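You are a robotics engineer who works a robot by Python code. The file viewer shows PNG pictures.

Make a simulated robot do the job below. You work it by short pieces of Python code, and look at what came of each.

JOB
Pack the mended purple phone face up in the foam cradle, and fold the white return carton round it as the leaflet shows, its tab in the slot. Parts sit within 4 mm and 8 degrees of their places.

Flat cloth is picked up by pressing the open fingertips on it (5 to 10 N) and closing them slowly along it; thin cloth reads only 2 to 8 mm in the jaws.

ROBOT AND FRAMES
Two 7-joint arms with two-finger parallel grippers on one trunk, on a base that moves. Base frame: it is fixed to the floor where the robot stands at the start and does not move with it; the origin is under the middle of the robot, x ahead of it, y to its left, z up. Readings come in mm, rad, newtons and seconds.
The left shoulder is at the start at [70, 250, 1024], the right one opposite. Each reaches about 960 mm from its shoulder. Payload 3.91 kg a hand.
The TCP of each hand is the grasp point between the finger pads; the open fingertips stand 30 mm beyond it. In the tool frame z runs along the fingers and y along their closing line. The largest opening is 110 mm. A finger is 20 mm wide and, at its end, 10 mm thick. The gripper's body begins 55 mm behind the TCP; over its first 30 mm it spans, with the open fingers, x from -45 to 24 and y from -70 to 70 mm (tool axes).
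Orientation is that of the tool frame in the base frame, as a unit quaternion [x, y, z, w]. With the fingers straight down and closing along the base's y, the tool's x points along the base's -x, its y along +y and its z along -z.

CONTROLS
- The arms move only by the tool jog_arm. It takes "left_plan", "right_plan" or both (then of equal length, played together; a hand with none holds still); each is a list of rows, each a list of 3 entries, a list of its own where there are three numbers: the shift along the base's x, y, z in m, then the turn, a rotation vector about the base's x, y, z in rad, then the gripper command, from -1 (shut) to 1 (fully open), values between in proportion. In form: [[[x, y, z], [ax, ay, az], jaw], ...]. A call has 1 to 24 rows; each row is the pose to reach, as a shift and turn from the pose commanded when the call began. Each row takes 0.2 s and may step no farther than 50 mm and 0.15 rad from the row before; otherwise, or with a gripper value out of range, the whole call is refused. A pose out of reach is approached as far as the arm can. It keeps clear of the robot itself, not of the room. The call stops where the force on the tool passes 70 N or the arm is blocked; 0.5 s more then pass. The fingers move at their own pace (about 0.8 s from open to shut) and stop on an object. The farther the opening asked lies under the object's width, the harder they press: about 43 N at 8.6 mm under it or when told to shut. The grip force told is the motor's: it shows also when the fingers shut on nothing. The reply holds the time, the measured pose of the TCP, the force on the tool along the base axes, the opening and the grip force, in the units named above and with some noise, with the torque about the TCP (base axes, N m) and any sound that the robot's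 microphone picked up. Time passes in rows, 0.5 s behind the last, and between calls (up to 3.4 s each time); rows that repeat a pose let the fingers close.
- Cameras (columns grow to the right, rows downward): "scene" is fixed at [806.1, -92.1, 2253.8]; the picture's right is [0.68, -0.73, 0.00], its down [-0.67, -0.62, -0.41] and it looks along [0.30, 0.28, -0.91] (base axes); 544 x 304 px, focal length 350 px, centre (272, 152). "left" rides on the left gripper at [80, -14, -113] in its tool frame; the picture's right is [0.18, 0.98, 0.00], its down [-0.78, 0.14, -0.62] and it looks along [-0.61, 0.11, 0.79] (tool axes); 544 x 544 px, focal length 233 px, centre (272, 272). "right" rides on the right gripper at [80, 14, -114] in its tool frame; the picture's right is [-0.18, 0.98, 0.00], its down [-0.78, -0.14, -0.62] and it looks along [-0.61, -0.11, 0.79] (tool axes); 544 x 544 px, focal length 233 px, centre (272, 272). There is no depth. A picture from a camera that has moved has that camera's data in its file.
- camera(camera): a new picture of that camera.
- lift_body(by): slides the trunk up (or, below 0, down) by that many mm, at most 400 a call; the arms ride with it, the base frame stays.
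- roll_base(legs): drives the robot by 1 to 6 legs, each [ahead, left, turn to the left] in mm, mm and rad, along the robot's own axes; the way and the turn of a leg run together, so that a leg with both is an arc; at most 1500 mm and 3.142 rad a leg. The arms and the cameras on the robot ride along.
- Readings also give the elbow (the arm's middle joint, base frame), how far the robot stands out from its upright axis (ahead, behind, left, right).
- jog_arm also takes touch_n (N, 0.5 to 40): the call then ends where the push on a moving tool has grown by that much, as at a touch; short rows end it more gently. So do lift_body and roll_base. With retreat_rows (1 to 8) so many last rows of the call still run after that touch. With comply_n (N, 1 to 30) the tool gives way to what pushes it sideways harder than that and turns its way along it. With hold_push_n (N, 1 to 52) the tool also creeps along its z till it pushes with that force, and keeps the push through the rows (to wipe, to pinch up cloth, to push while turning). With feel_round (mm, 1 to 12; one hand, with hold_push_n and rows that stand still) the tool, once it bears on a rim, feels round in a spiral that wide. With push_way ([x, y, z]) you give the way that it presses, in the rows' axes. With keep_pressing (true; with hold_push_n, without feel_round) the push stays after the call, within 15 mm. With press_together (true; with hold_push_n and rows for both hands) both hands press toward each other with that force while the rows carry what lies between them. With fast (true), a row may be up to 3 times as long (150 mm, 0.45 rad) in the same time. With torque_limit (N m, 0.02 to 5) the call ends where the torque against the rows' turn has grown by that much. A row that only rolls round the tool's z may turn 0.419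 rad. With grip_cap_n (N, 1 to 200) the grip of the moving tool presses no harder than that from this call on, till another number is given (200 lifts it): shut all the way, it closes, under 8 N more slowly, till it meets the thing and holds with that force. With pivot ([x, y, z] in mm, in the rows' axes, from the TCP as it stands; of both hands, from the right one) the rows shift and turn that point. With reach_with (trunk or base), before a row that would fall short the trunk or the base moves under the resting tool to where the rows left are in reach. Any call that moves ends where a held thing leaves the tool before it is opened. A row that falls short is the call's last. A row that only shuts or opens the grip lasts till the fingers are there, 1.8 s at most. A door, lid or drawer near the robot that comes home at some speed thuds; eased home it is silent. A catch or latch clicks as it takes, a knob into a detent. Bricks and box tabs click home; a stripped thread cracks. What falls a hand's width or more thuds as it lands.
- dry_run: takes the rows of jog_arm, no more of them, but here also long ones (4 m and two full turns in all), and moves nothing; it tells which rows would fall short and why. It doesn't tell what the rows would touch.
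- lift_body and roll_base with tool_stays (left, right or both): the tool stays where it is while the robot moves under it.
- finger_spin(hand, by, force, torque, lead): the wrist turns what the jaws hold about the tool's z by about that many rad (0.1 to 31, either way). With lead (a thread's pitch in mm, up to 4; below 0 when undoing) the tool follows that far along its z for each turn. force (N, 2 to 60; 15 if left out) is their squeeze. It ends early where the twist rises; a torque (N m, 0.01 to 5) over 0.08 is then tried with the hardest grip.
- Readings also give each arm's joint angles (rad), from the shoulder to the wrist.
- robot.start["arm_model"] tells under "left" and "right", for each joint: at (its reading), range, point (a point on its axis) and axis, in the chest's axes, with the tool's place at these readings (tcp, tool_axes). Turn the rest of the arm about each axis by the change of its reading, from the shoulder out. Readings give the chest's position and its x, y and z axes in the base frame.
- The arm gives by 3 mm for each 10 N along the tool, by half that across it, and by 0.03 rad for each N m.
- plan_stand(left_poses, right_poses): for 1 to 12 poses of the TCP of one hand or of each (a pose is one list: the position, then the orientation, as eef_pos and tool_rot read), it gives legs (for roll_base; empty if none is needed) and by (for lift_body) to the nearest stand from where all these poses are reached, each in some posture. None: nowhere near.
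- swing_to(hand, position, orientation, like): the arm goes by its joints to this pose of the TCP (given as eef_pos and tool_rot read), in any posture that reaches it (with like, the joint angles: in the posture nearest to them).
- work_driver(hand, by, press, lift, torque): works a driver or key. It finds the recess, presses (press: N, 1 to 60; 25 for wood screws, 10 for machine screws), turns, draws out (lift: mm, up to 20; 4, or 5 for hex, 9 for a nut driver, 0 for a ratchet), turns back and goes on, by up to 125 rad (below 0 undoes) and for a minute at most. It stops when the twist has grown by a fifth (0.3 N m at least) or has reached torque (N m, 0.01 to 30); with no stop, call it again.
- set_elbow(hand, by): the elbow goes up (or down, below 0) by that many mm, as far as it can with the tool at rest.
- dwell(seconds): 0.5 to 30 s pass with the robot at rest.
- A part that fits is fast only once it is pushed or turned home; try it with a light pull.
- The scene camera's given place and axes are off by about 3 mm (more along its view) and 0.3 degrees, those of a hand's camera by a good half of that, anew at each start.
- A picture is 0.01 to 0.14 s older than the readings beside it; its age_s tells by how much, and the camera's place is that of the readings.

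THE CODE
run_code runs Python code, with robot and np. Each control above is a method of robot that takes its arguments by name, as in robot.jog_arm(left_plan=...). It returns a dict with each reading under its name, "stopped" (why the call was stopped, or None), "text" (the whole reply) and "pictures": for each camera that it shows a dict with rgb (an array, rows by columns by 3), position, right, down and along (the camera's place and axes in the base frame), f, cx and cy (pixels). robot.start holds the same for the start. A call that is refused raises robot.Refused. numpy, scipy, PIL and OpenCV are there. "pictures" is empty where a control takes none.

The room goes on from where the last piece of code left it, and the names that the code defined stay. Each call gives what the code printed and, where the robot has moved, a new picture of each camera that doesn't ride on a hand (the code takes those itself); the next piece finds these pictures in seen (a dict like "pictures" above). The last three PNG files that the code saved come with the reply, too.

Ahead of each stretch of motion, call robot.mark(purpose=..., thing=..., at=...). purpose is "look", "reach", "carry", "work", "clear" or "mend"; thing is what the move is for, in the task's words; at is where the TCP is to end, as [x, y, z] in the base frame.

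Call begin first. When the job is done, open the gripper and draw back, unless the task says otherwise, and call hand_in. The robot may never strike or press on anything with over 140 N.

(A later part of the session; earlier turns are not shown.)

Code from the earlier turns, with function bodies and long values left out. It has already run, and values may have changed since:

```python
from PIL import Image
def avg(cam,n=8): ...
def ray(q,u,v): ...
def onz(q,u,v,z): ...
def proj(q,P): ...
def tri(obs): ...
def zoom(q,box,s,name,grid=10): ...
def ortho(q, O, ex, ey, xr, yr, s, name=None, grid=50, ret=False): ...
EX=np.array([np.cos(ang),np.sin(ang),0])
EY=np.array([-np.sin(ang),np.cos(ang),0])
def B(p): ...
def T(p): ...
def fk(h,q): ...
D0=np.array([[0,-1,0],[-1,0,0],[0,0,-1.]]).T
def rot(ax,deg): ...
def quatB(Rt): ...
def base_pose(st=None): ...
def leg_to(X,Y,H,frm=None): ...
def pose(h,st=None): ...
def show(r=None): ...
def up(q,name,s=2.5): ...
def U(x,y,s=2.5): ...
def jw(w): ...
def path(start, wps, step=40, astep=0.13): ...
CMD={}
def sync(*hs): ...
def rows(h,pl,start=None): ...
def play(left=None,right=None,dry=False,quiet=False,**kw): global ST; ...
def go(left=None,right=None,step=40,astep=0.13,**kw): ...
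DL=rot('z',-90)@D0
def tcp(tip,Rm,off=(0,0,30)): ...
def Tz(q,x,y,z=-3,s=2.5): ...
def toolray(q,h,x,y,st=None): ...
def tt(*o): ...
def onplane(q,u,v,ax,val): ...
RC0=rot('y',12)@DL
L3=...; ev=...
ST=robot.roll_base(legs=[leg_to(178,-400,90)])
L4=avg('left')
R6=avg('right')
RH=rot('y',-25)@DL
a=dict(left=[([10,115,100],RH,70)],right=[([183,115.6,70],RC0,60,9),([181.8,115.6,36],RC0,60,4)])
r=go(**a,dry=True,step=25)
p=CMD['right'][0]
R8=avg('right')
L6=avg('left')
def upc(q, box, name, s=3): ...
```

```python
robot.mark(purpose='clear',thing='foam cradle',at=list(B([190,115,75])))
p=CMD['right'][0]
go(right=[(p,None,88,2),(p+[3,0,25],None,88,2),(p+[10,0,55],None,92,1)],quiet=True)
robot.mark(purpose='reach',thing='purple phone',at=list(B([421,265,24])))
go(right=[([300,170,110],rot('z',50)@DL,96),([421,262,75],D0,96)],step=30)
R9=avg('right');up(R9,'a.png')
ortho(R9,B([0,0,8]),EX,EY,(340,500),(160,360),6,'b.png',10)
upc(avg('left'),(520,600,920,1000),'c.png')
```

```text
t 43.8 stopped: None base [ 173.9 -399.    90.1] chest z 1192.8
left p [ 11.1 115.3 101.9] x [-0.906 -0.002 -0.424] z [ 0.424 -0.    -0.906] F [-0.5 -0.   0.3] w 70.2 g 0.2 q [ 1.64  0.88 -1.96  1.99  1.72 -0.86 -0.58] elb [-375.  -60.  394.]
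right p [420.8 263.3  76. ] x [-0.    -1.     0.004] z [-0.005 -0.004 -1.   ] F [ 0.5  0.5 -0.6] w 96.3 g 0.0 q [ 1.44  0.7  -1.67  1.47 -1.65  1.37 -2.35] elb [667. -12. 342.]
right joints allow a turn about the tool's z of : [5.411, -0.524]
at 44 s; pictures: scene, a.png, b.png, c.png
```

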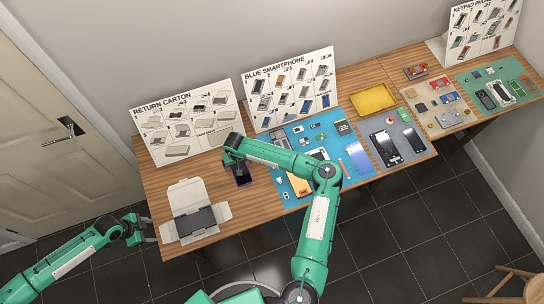

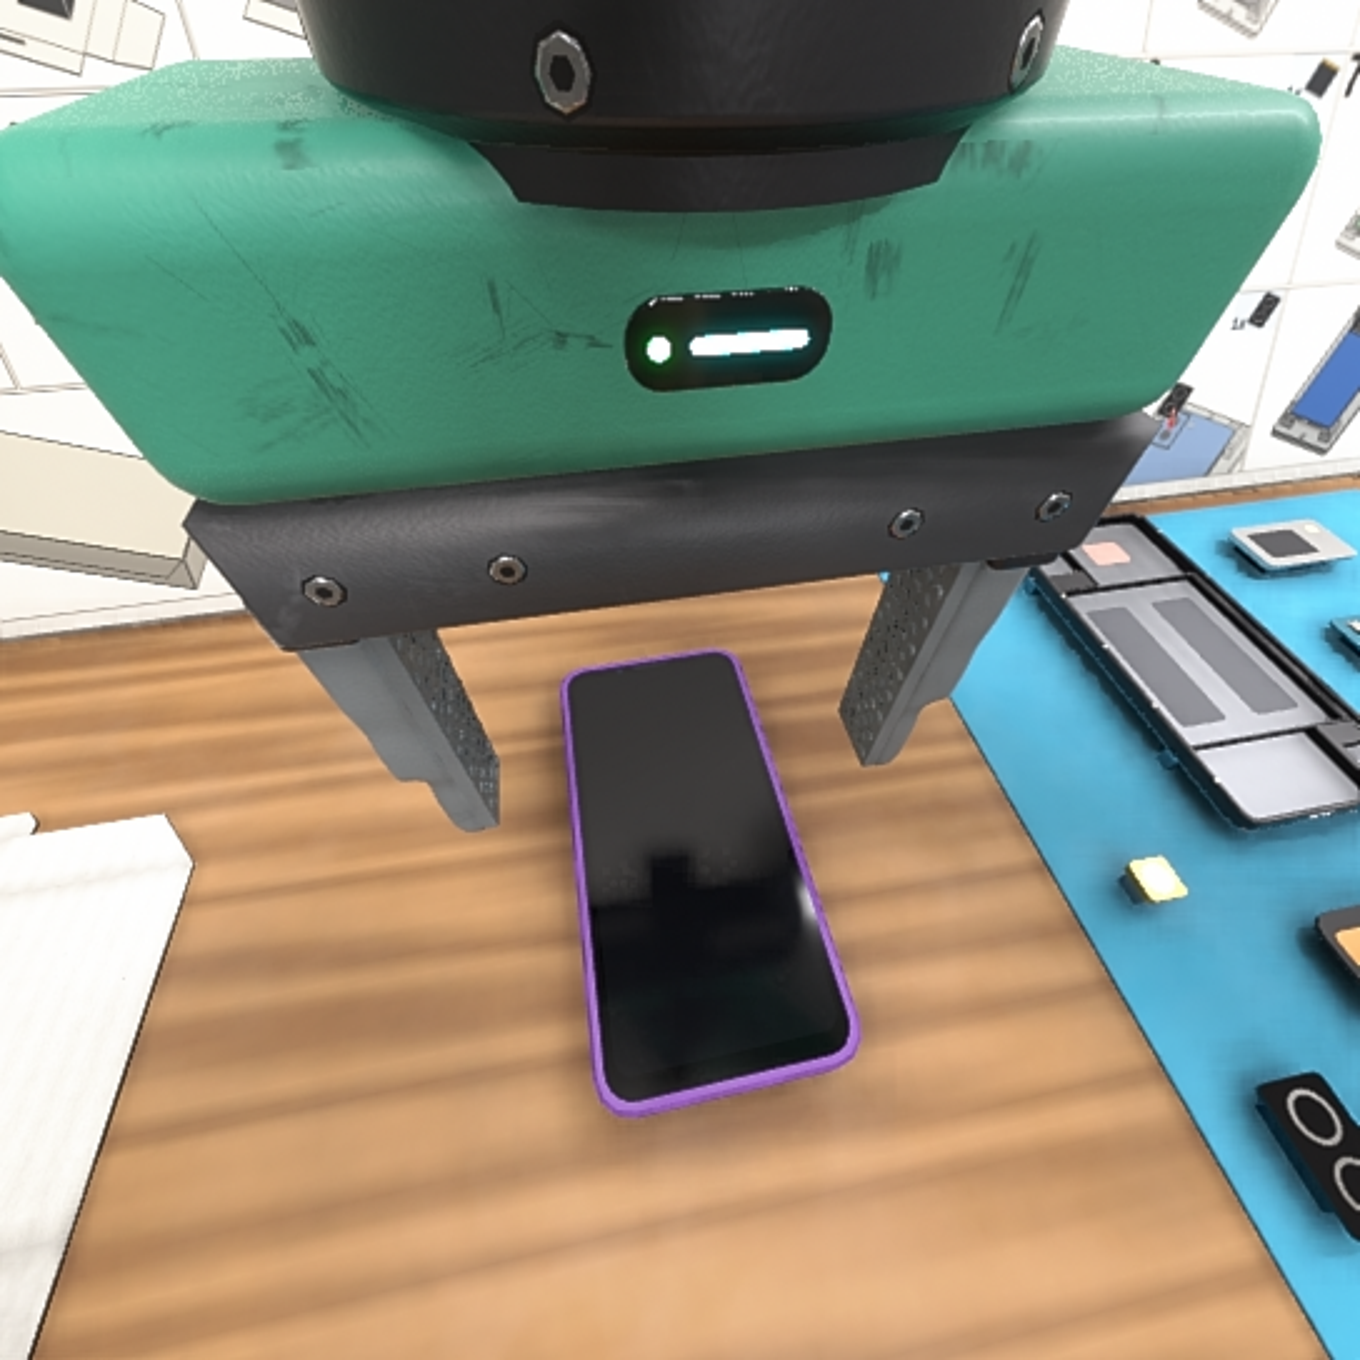

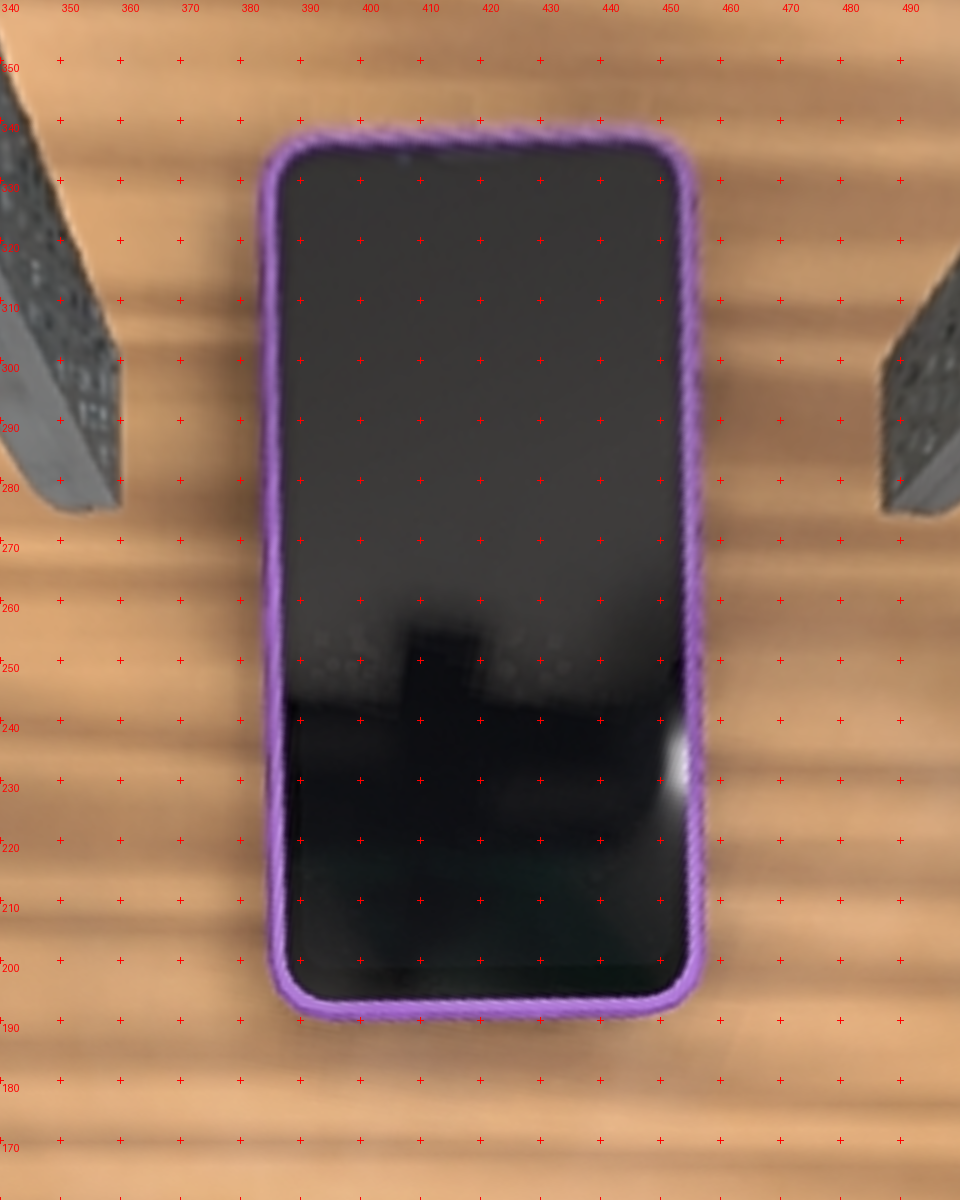

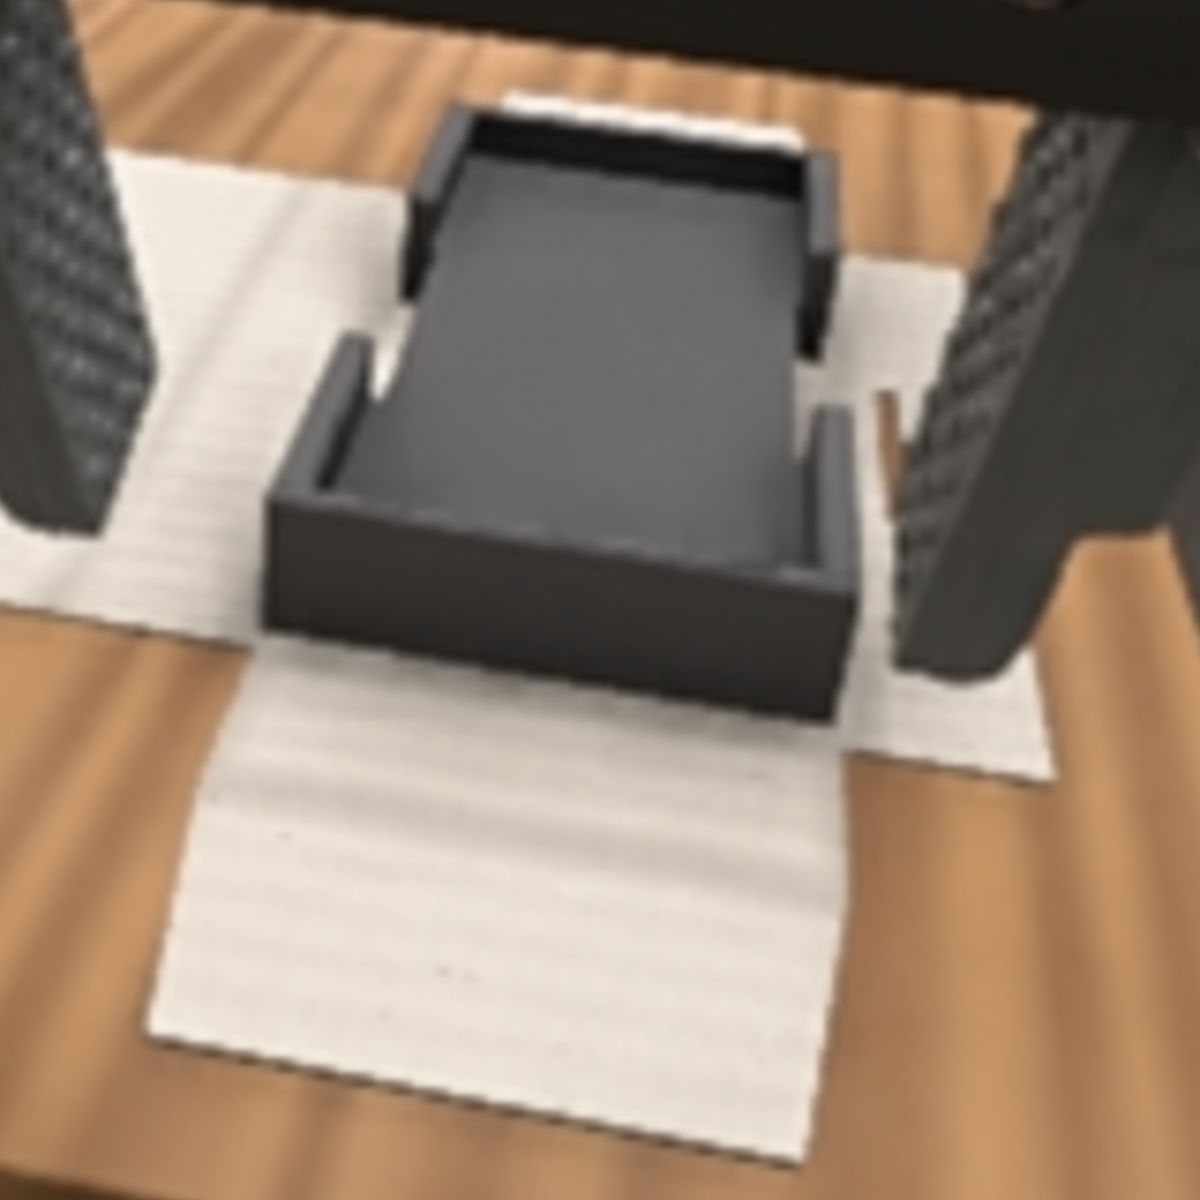

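```python
sync('right')
RP=rot('z',0.8)@D0
go(right=[([420.3,265.2,40],RP,88,2),([420.3,265.2,27],RP,88,2)],quiet=True)
print(pose('right')[0])
go(right=[([420.3,265.2,17],RP,88,6)],touch_n=4)
R10=avg('right',4)
ortho(R10,B([0,0,8]),EX,EY,(340,500),(160,360),6,'b.png',10)
a=ortho(L3,B([85,405,-3]),EX,ev,(205,425),(180,275),7,ret=True).astype(float)
Image.fromarray(np.clip(a*1.7,0,255).astype(np.uint8)).save('a.png')
```

```text
[419.848 264.937  26.2  ]
t 47.2 stopped: stopped in row 6 (right hand): the force on the tool changed by as much as was asked; the commanded pose now lies on the row's line, as far along as the tool got base [ 173.9 -399.    90.1] chest z 1192.7
left p [ 11.2 115.3 101.8] x [-0.905  0.    -0.425] z [ 0.425 -0.003 -0.905] F [ 0.6 -1.2 -0.4] w 70.2 g 0.1 q [ 1.64  0.88 -1.96  1.99  1.72 -0.86 -0.58] elb [-374.  -64.  396.]
right p [420.4 266.1  21.1] x [ 0.01  -1.    -0.004] z [ 0.     0.004 -1.   ] F [0.4 0.3 0.3] w 87.5 g 0.0 q [ 1.37  0.67 -1.7   1.42 -1.7   1.3  -2.38] elb [654.  -7. 315.]
right joints allow a turn about the tool's z of : [5.411, -0.524]
stopped in row 6 (right hand) : the force on the tool changed by as much as was asked; the commanded pose now lies on the row's line, as far along as the tool got
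at 47 s; pictures: scene, b.png, a.png
```

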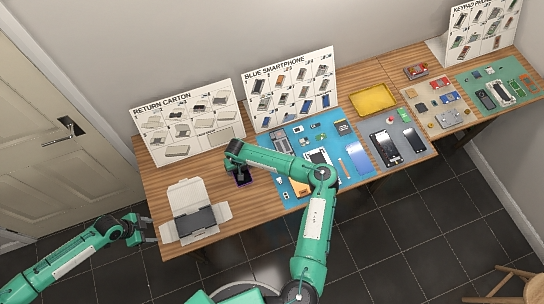

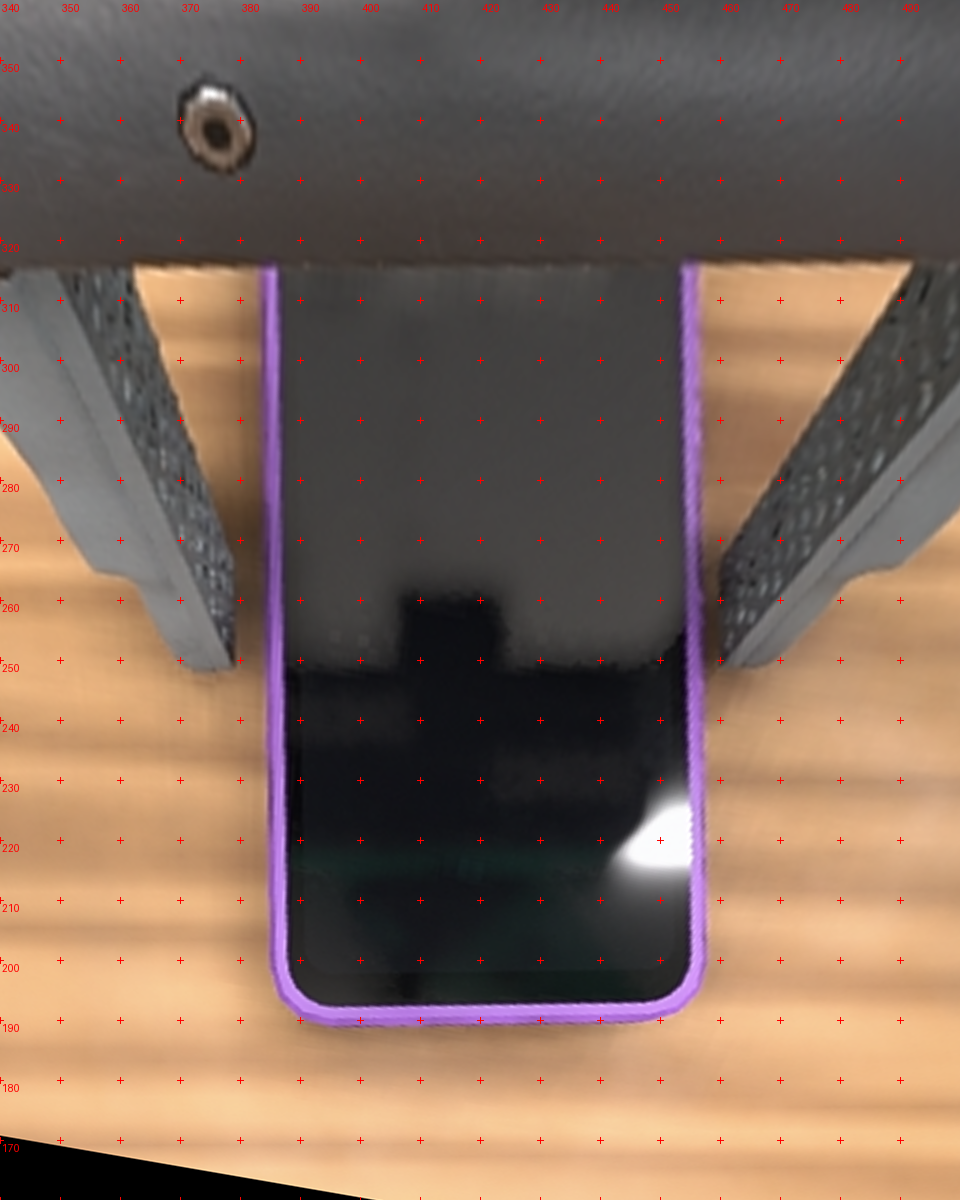

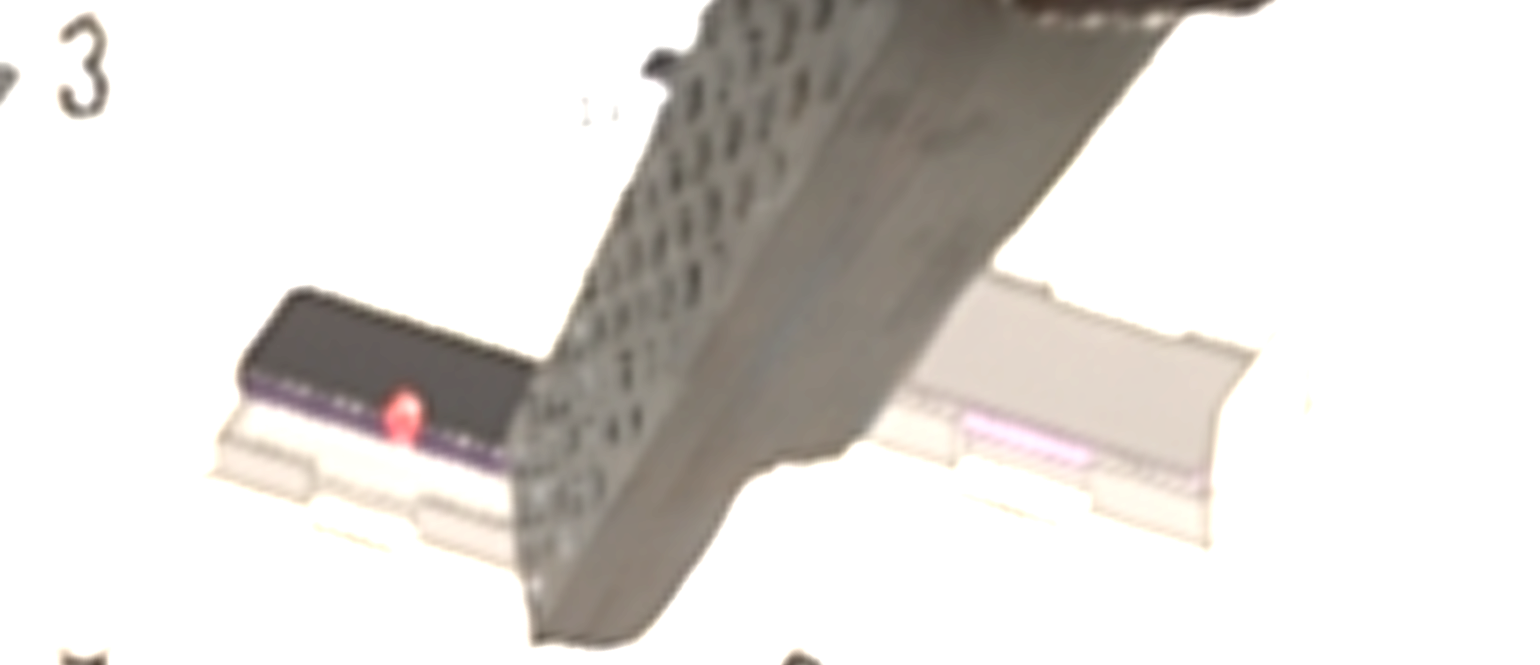

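```python
p=CMD['right'][0]+[0,-0.7,1.0]
go(right=[(p,RP,60,2),(p,RP,60,3)],grip_cap_n=25)
G_ph=pose('right')
if 66<ST['right_grip_width']<77:
    robot.mark(purpose='carry',thing='purple phone',at=list(B([175,114.3,34])))
    go(right=[(p+[0,0,25],RP,60,2),(p+[-20,-12,65],RP,60,2),([200,128,85],DL,60),([175,114.3,65],DL,60,3),([175,114.3,52],DL,60,3)],step=30)
    R11=avg('right');dz=pose('right')[0][2]-G_ph[0][2]
    ortho(R11,B([0,0,21]),EX,EY,(70,240),(50,180),7,'a.png',10)
    ortho(R11,B([0,0,8+dz]),EX,EY,(70,240),(50,180),7,'b.png',10)
    upc(avg('left'),(520,600,920,1000),'c.png')
```

```text
t 48.2 stopped: None base [ 173.9 -399.    90.1] chest z 1192.7
left p [ 11.2 115.5 101.8] x [-0.906 -0.002 -0.424] z [ 0.424 -0.    -0.906] F [-0.3  0.5 -0.5] w 70.2 g 0.0 q [ 1.64  0.88 -1.96  1.99  1.72 -0.86 -0.58] elb [-377.  -60.  394.]
right p [421.3 264.1  22.3] x [ 0.014 -1.    -0.002] z [ 0.001  0.002 -1.   ] F [ 1.  -0.3 -0.1] w 73.6 g 25.5 q [ 1.37  0.67 -1.69  1.42 -1.7   1.3  -2.38] elb [654.  -9. 318.]
left_mean force : [-0.08, 0.14, -0.09]
right_mean force : [0.19, -0.47, 0.37]
right joints allow a turn about the tool's z of : [5.411, -0.524]
t 53.2 stopped: None base [ 173.9 -399.    90.1] chest z 1192.5
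left p [ 10.4 115.5 101.6] x [-0.904 -0.002 -0.428] z [ 0.428 -0.002 -0.904] F [-0.   0.1 -0.1] w 70.2 g 0.1 q [ 1.64  0.88 -1.96  1.99  1.72 -0.86 -0.58] elb [-374.  -61.  396.]
right p [175.6 113.   52.5] x [-1.    -0.002  0.   ] z [ 0.  0. -1.] F [-0.5 -0.9 -1.1] w 73.5 g 25.8 q [ 1.33  0.35 -1.65  1.77 -1.83  1.46 -0.12] elb [538.  43. 292.]
right joints allow a turn about the tool's z of : [3.316, -2.793]
at 53 s; pictures: scene, a.png, b.png, c.png
```

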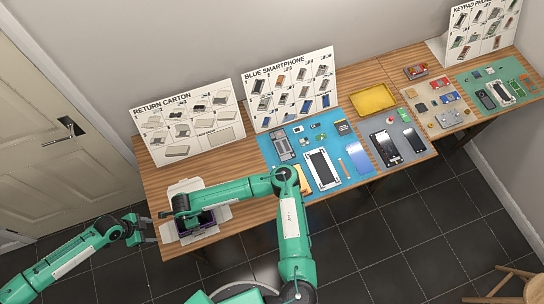

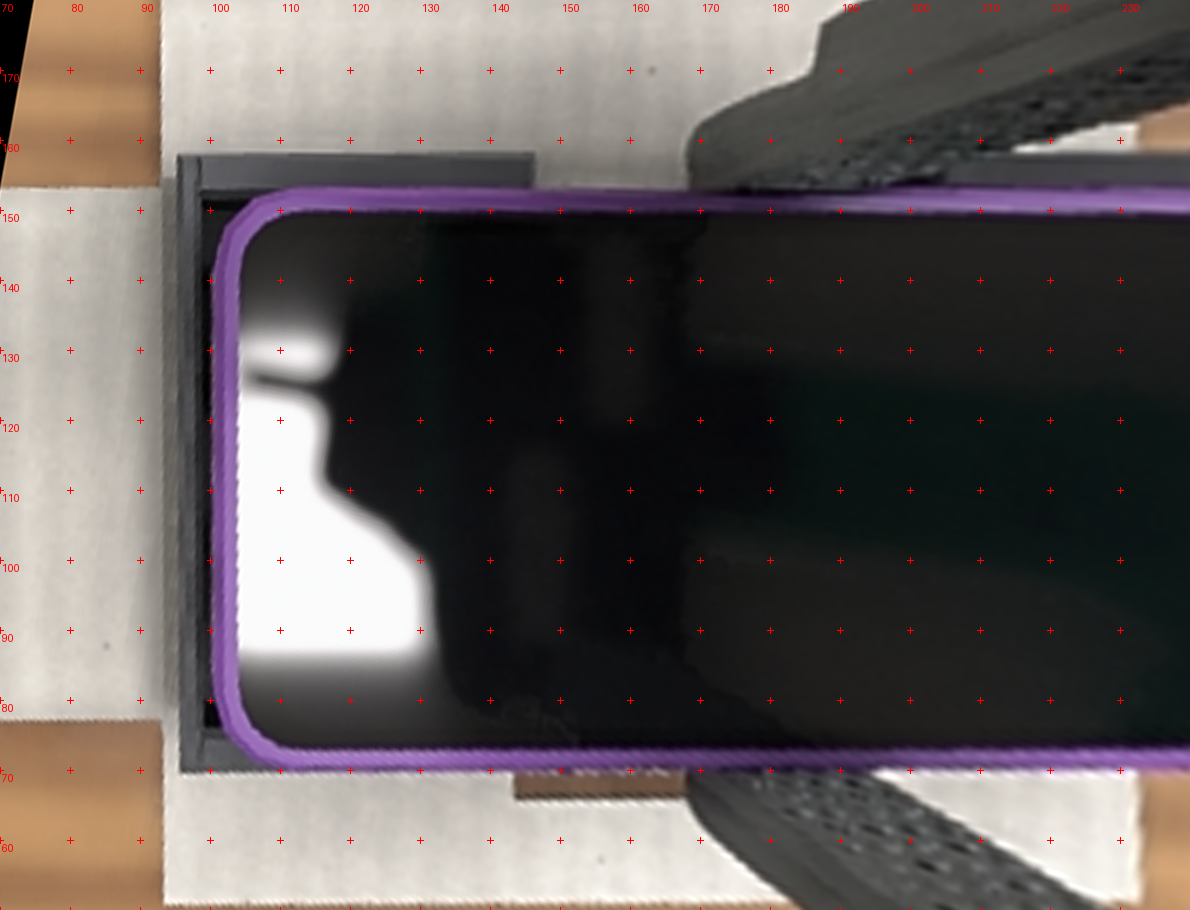

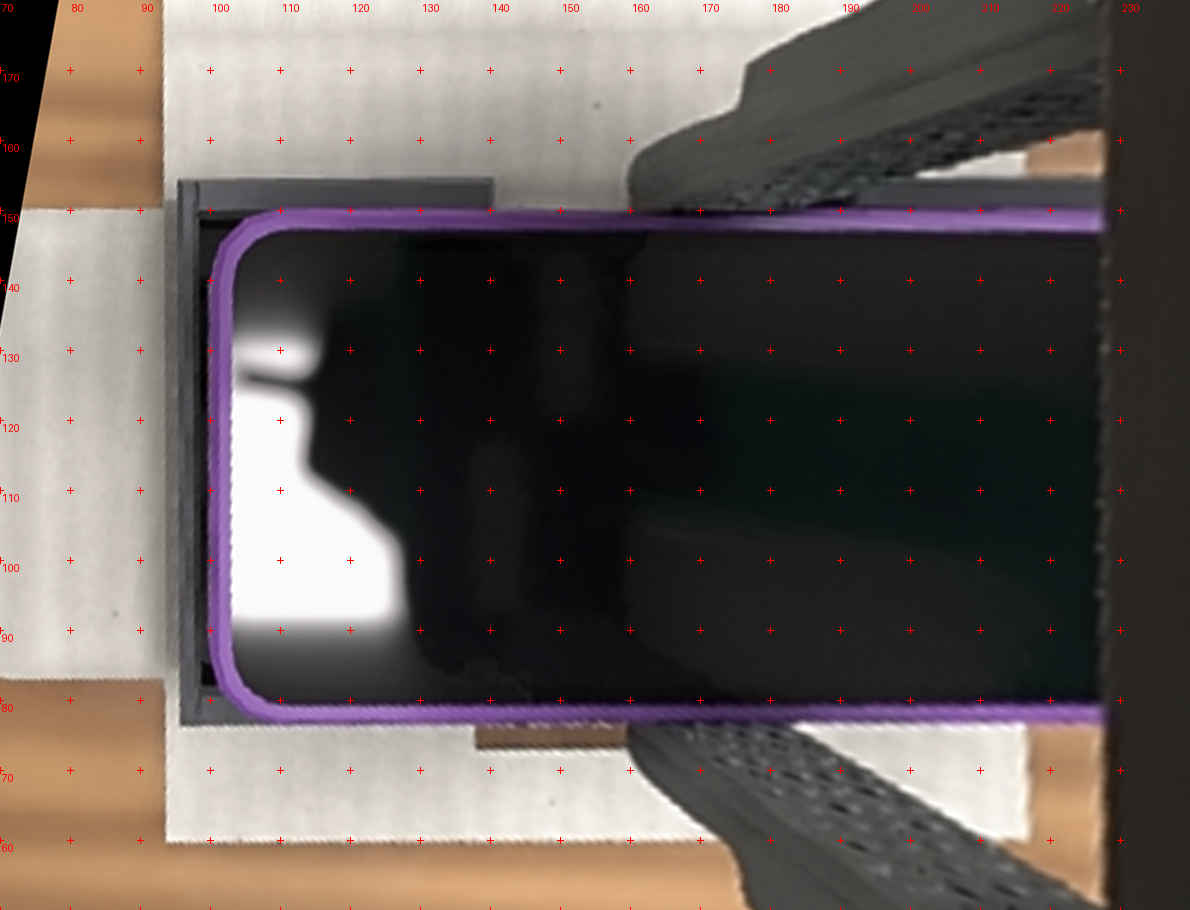

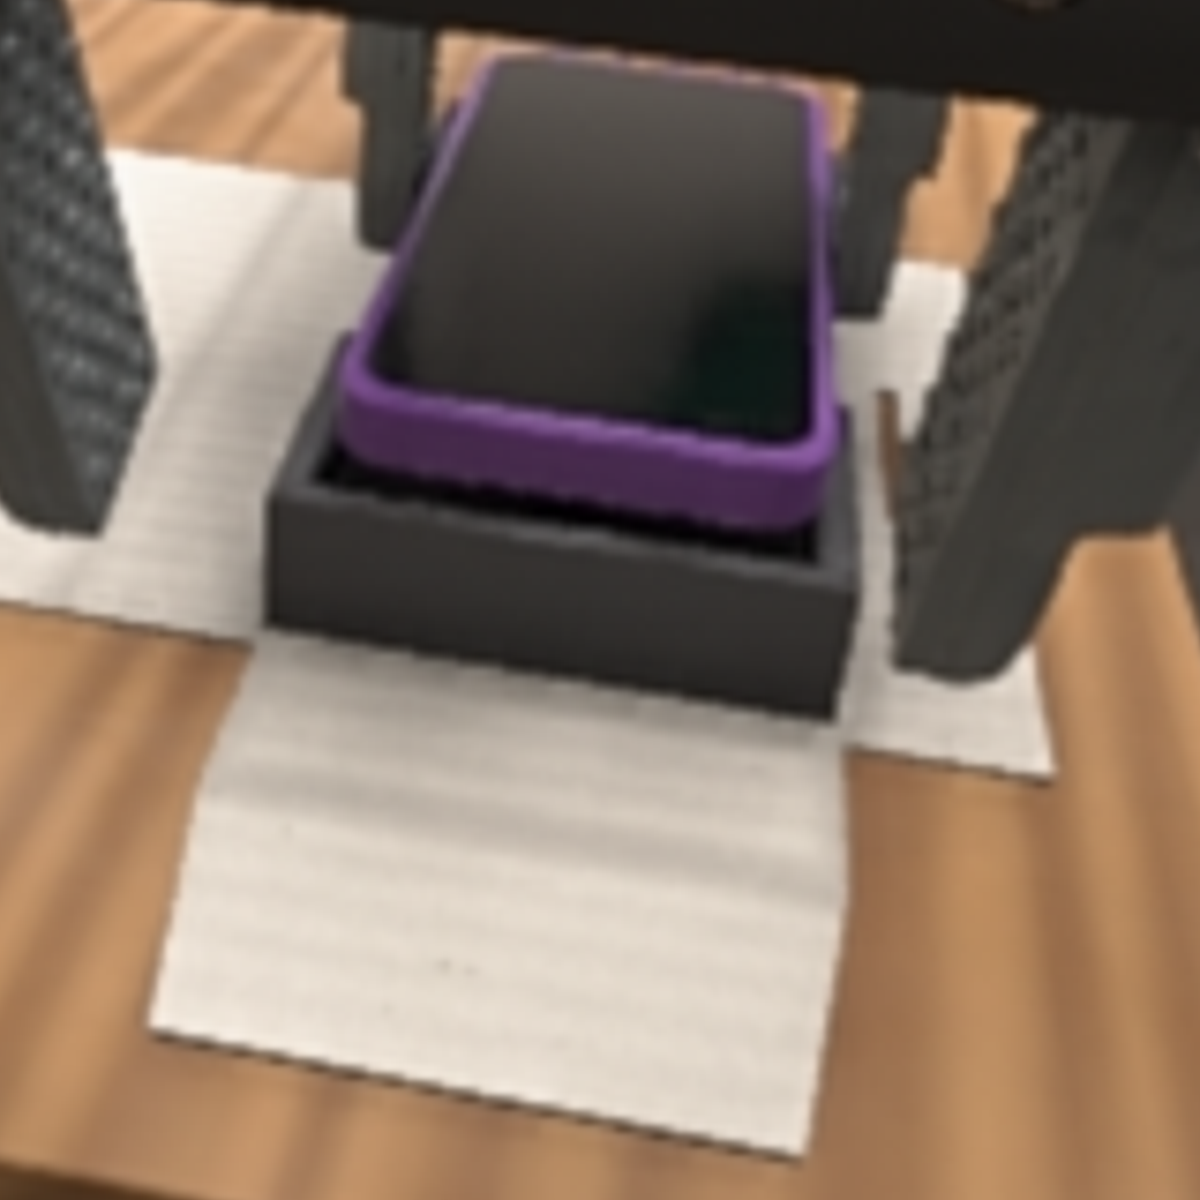

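```python
sync('right');p=CMD['right'][0]
go(right=[(p+[0.4,0.4,-4],None,60,2),(p+[0.4,0.4,-22],None,60,9)],touch_n=5)
R12=avg('right')
ortho(R12,B([0,0,21]),EX,EY,(70,240),(50,180),7,'a.png',10)
upc(avg('left'),(520,600,920,1000),'c.png')
```

```text
t 54.8 stopped: stopped in row 6 (right hand): the force on the tool changed by as much as was asked; the commanded pose now lies on the row's line, as far along as the tool got base [ 173.9 -399.    90.1] chest z 1192.5
left p [ 10.5 115.4 101.7] x [-0.904 -0.001 -0.428] z [ 0.428  0.    -0.904] F [ 0.7 -0.7 -0.5] w 70.2 g 0.1 q [ 1.64  0.88 -1.96  1.99  1.72 -0.86 -0.58] elb [-374.  -61.  396.]
right p [175.3 112.3  46.3] x [-1.    -0.002  0.   ] z [ 0.  0. -1.] F [-0.5 -0.2 -1.1] w 73.5 g 25.2 q [ 1.32  0.34 -1.65  1.76 -1.84  1.46 -0.13] elb [538.  47. 290.]
right joints allow a turn about the tool's z of : [3.491, -2.793]
stopped in row 6 (right hand) : the force on the tool changed by as much as was asked; the commanded pose now lies on the row's line, as far along as the tool got
at 55 s; pictures: scene, a.png, c.png
```

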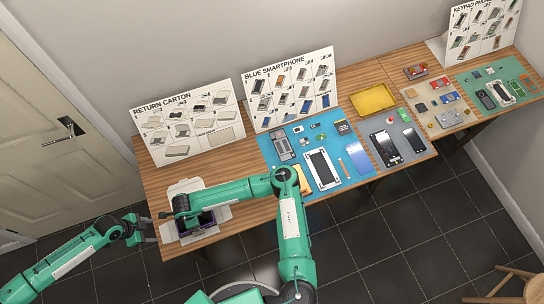

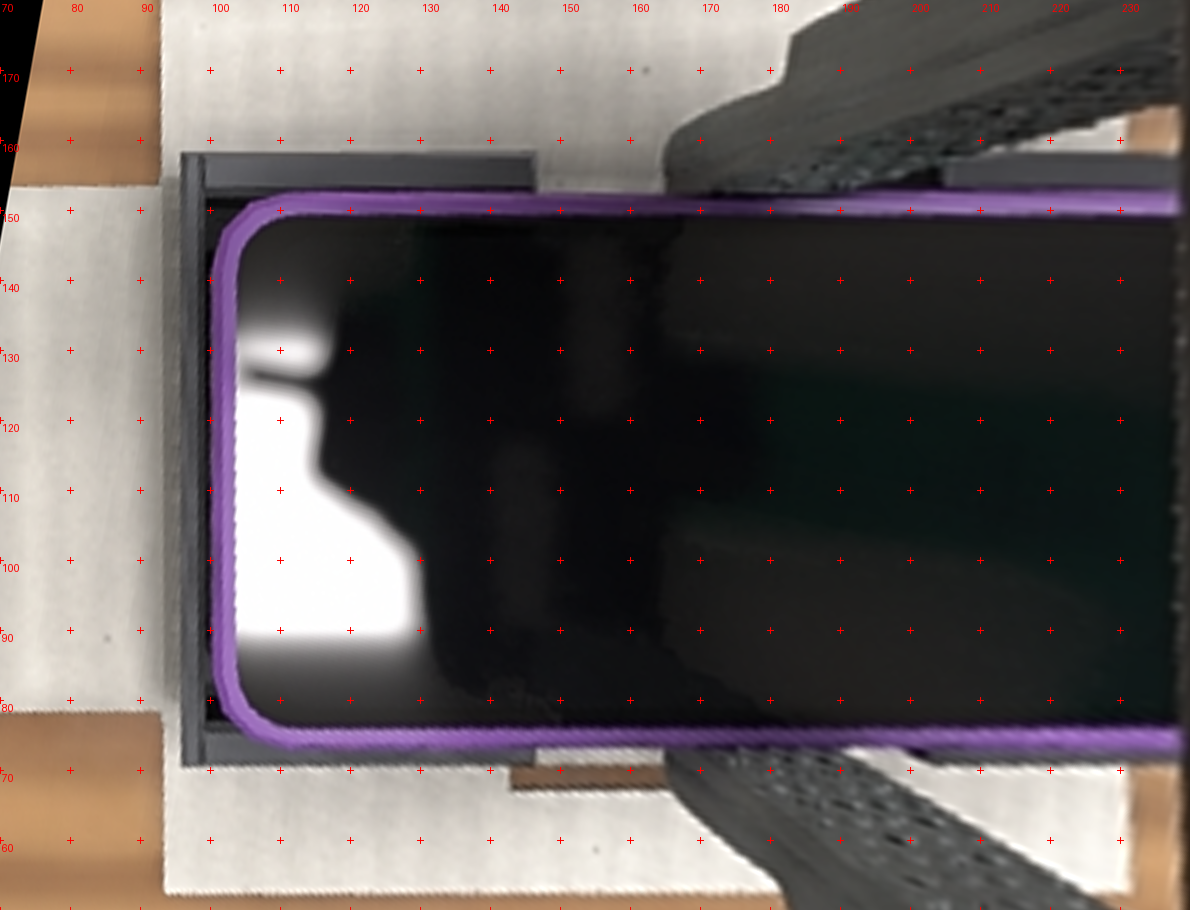

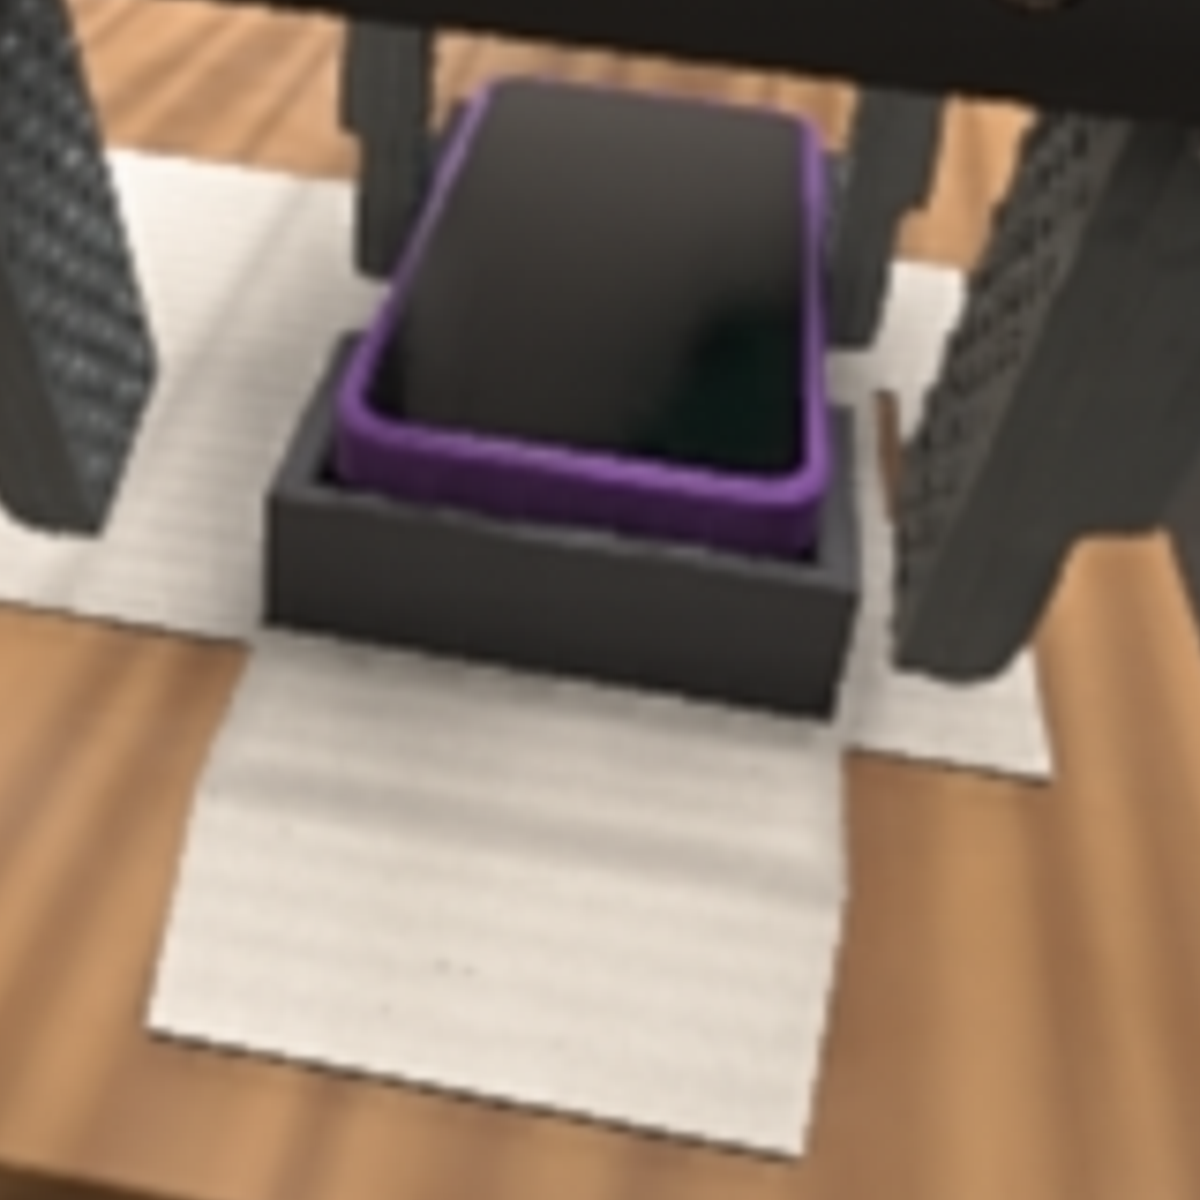

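```python
sync('right');p=CMD['right'][0]
go(right=[(p+[1.0,0.7,0.3],None,60,2),(p+[1.0,0.7,-15],None,60,8)],touch_n=6)
R12=avg('right')
ortho(R12,B([0,0,21]),EX,EY,(70,240),(50,180),7,'a.png',10)
upc(avg('left'),(520,600,920,1000),'c.png')
```

```text
t 57.3 stopped: stopped in row 10 (right hand): the force on the tool changed by as much as was asked; the commanded pose now lies on the row's line, as far along as the tool got base [ 173.9 -399.    90.1] chest z 1192.4
left p [ 10.5 115.4 101.6] x [-0.904 -0.002 -0.428] z [ 0.428 -0.002 -0.904] F [-0.   0.1  0. ] w 70.2 g 0.1 q [ 1.64  0.88 -1.96  1.99  1.72 -0.86 -0.58] elb [-374.  -61.  396.]
right p [175.8 114.2  37.9] x [-1.    -0.002  0.   ] z [ 0.  0. -1.] F [ 0.  -1.  -1.2] w 73.5 g 25.3 q [ 1.31  0.34 -1.66  1.75 -1.85  1.44 -0.13] elb [537.  42. 282.]
right joints allow a turn about the tool's z of : [3.491, -2.793]
stopped in row 10 (right hand) : the force on the tool changed by as much as was asked; the commanded pose now lies on the row's line, as far along as the tool got
at 57 s; pictures: scene, a.png, c.png
```

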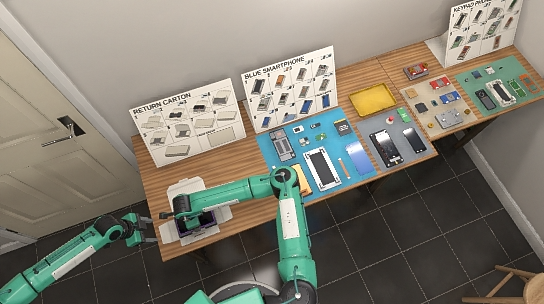

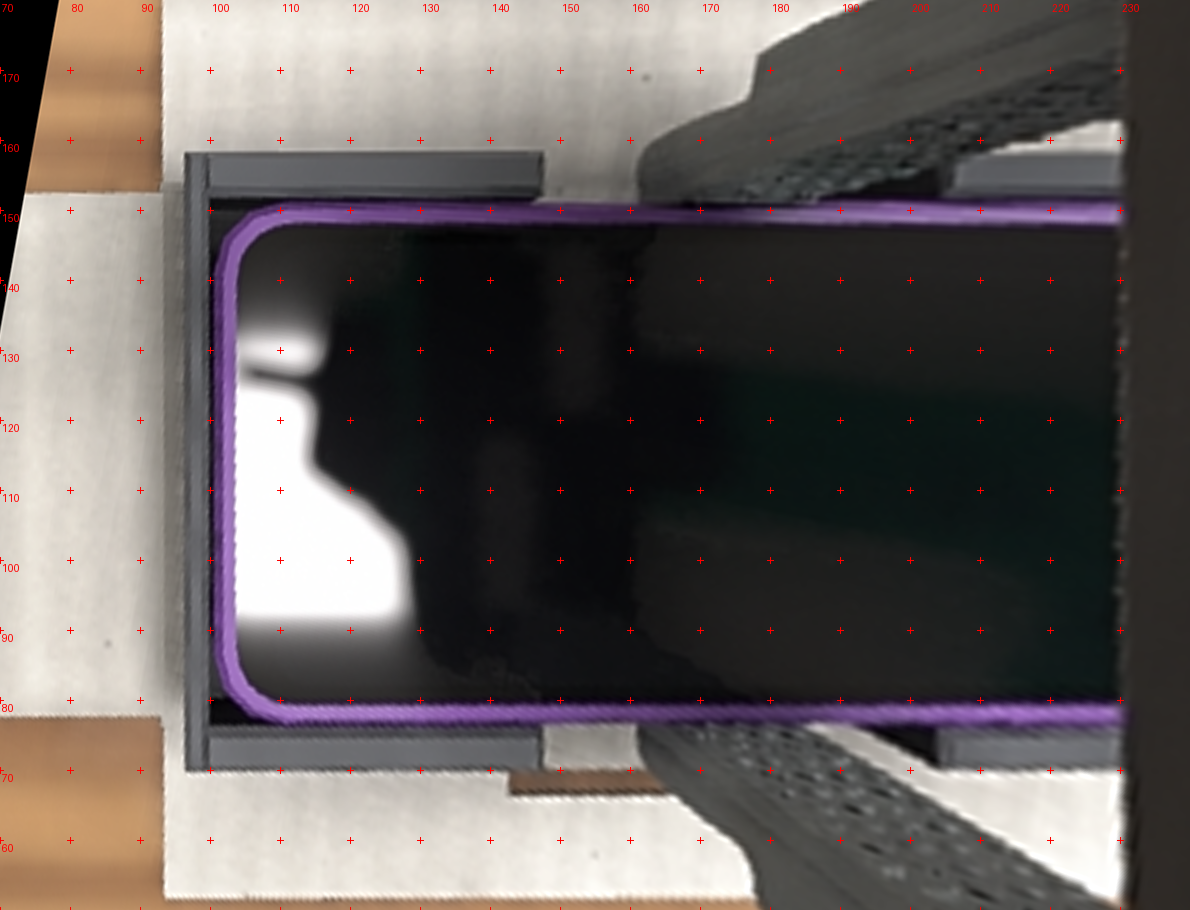

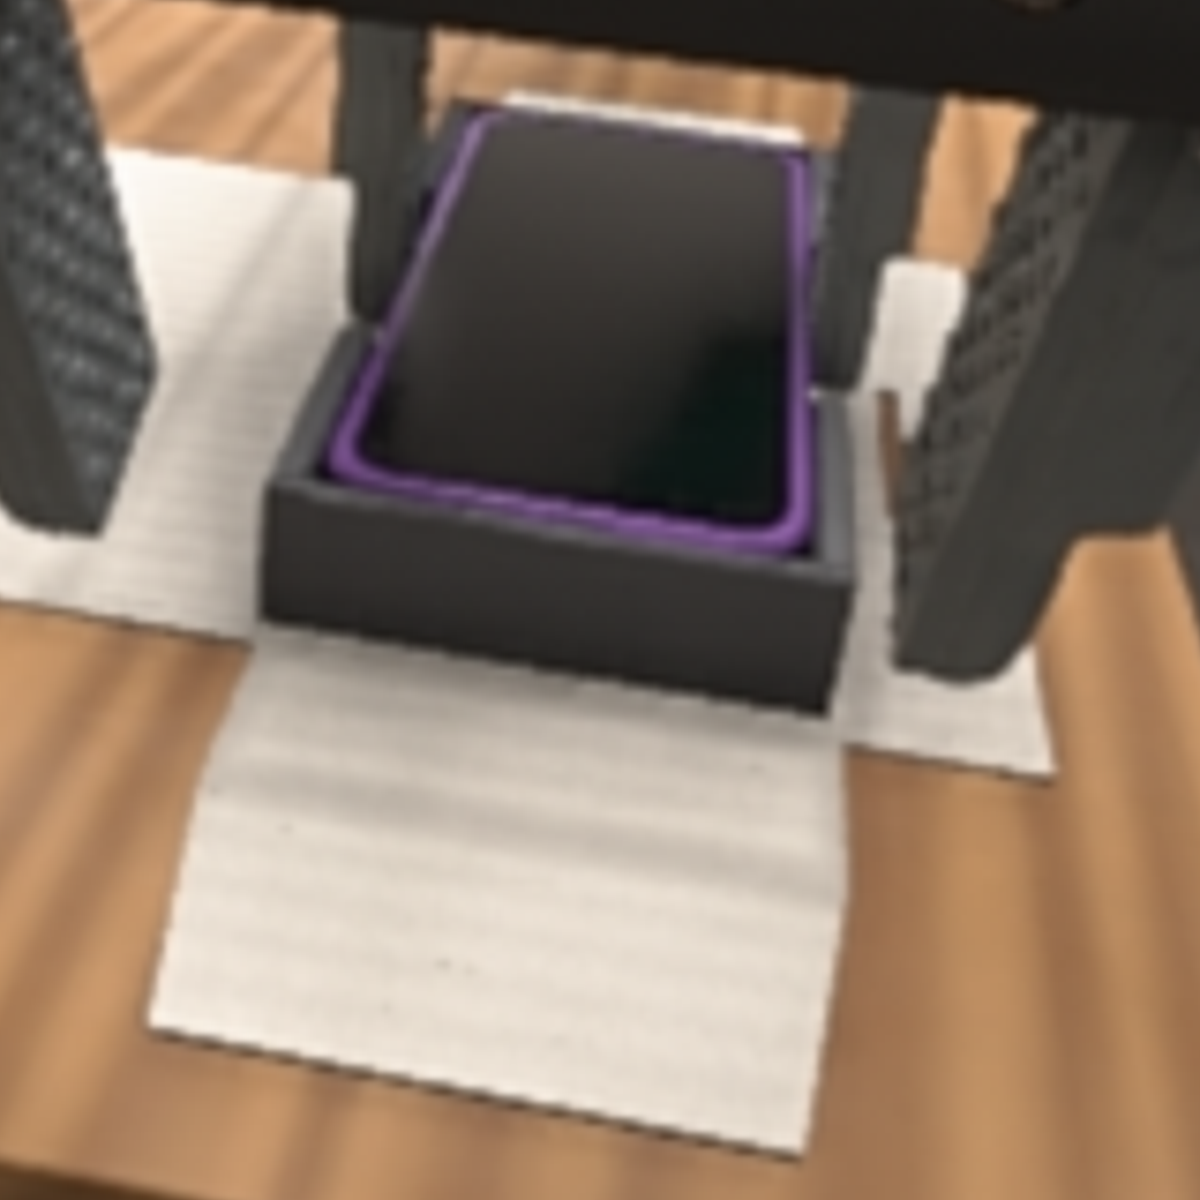

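```python
sync('right');p=CMD['right'][0]
go(right=[(p+[-2.0,0,0],None,60,2),(p+[-2.0,0,-3.0],None,60,2),(None,None,60,2)])
R12=avg('right')
ortho(R12,B([0,0,21.5]),EX,EY,(70,240),(50,180),7,'a.png',10)
ortho(R12,B([0,0,-2]),EX,EY,(70,270),(30,180),6,'b.png',10)
upc(avg('left'),(520,600,920,1000),'c.png')
```

```text
t 58.6 stopped: None base [ 173.8 -398.9   90.1] chest z 1191.4
left p [ 10.7 115.4 101.6] x [-0.904 -0.001 -0.428] z [ 0.428  0.    -0.904] F [0.  0.  0.9] w 70.2 g 0.1 q [ 1.64  0.88 -1.96  1.99  1.72 -0.86 -0.58] elb [-374.  -61.  396.]
right p [175.4 115.   37.5] x [-1.    -0.002  0.   ] z [ 0.  0. -1.] F [2.  3.  6.7] w 73.5 g 25.7 q [ 1.31  0.34 -1.66  1.74 -1.85  1.44 -0.13] elb [535.  43. 282.]
left_mean force : [-0.2, -0.1, 0.3]
right_mean force : [2.89, 1.37, 6.59]
right joints allow a turn about the tool's z of : [3.491, -2.793]
at 59 s; pictures: scene, a.png, b.png, c.png
```

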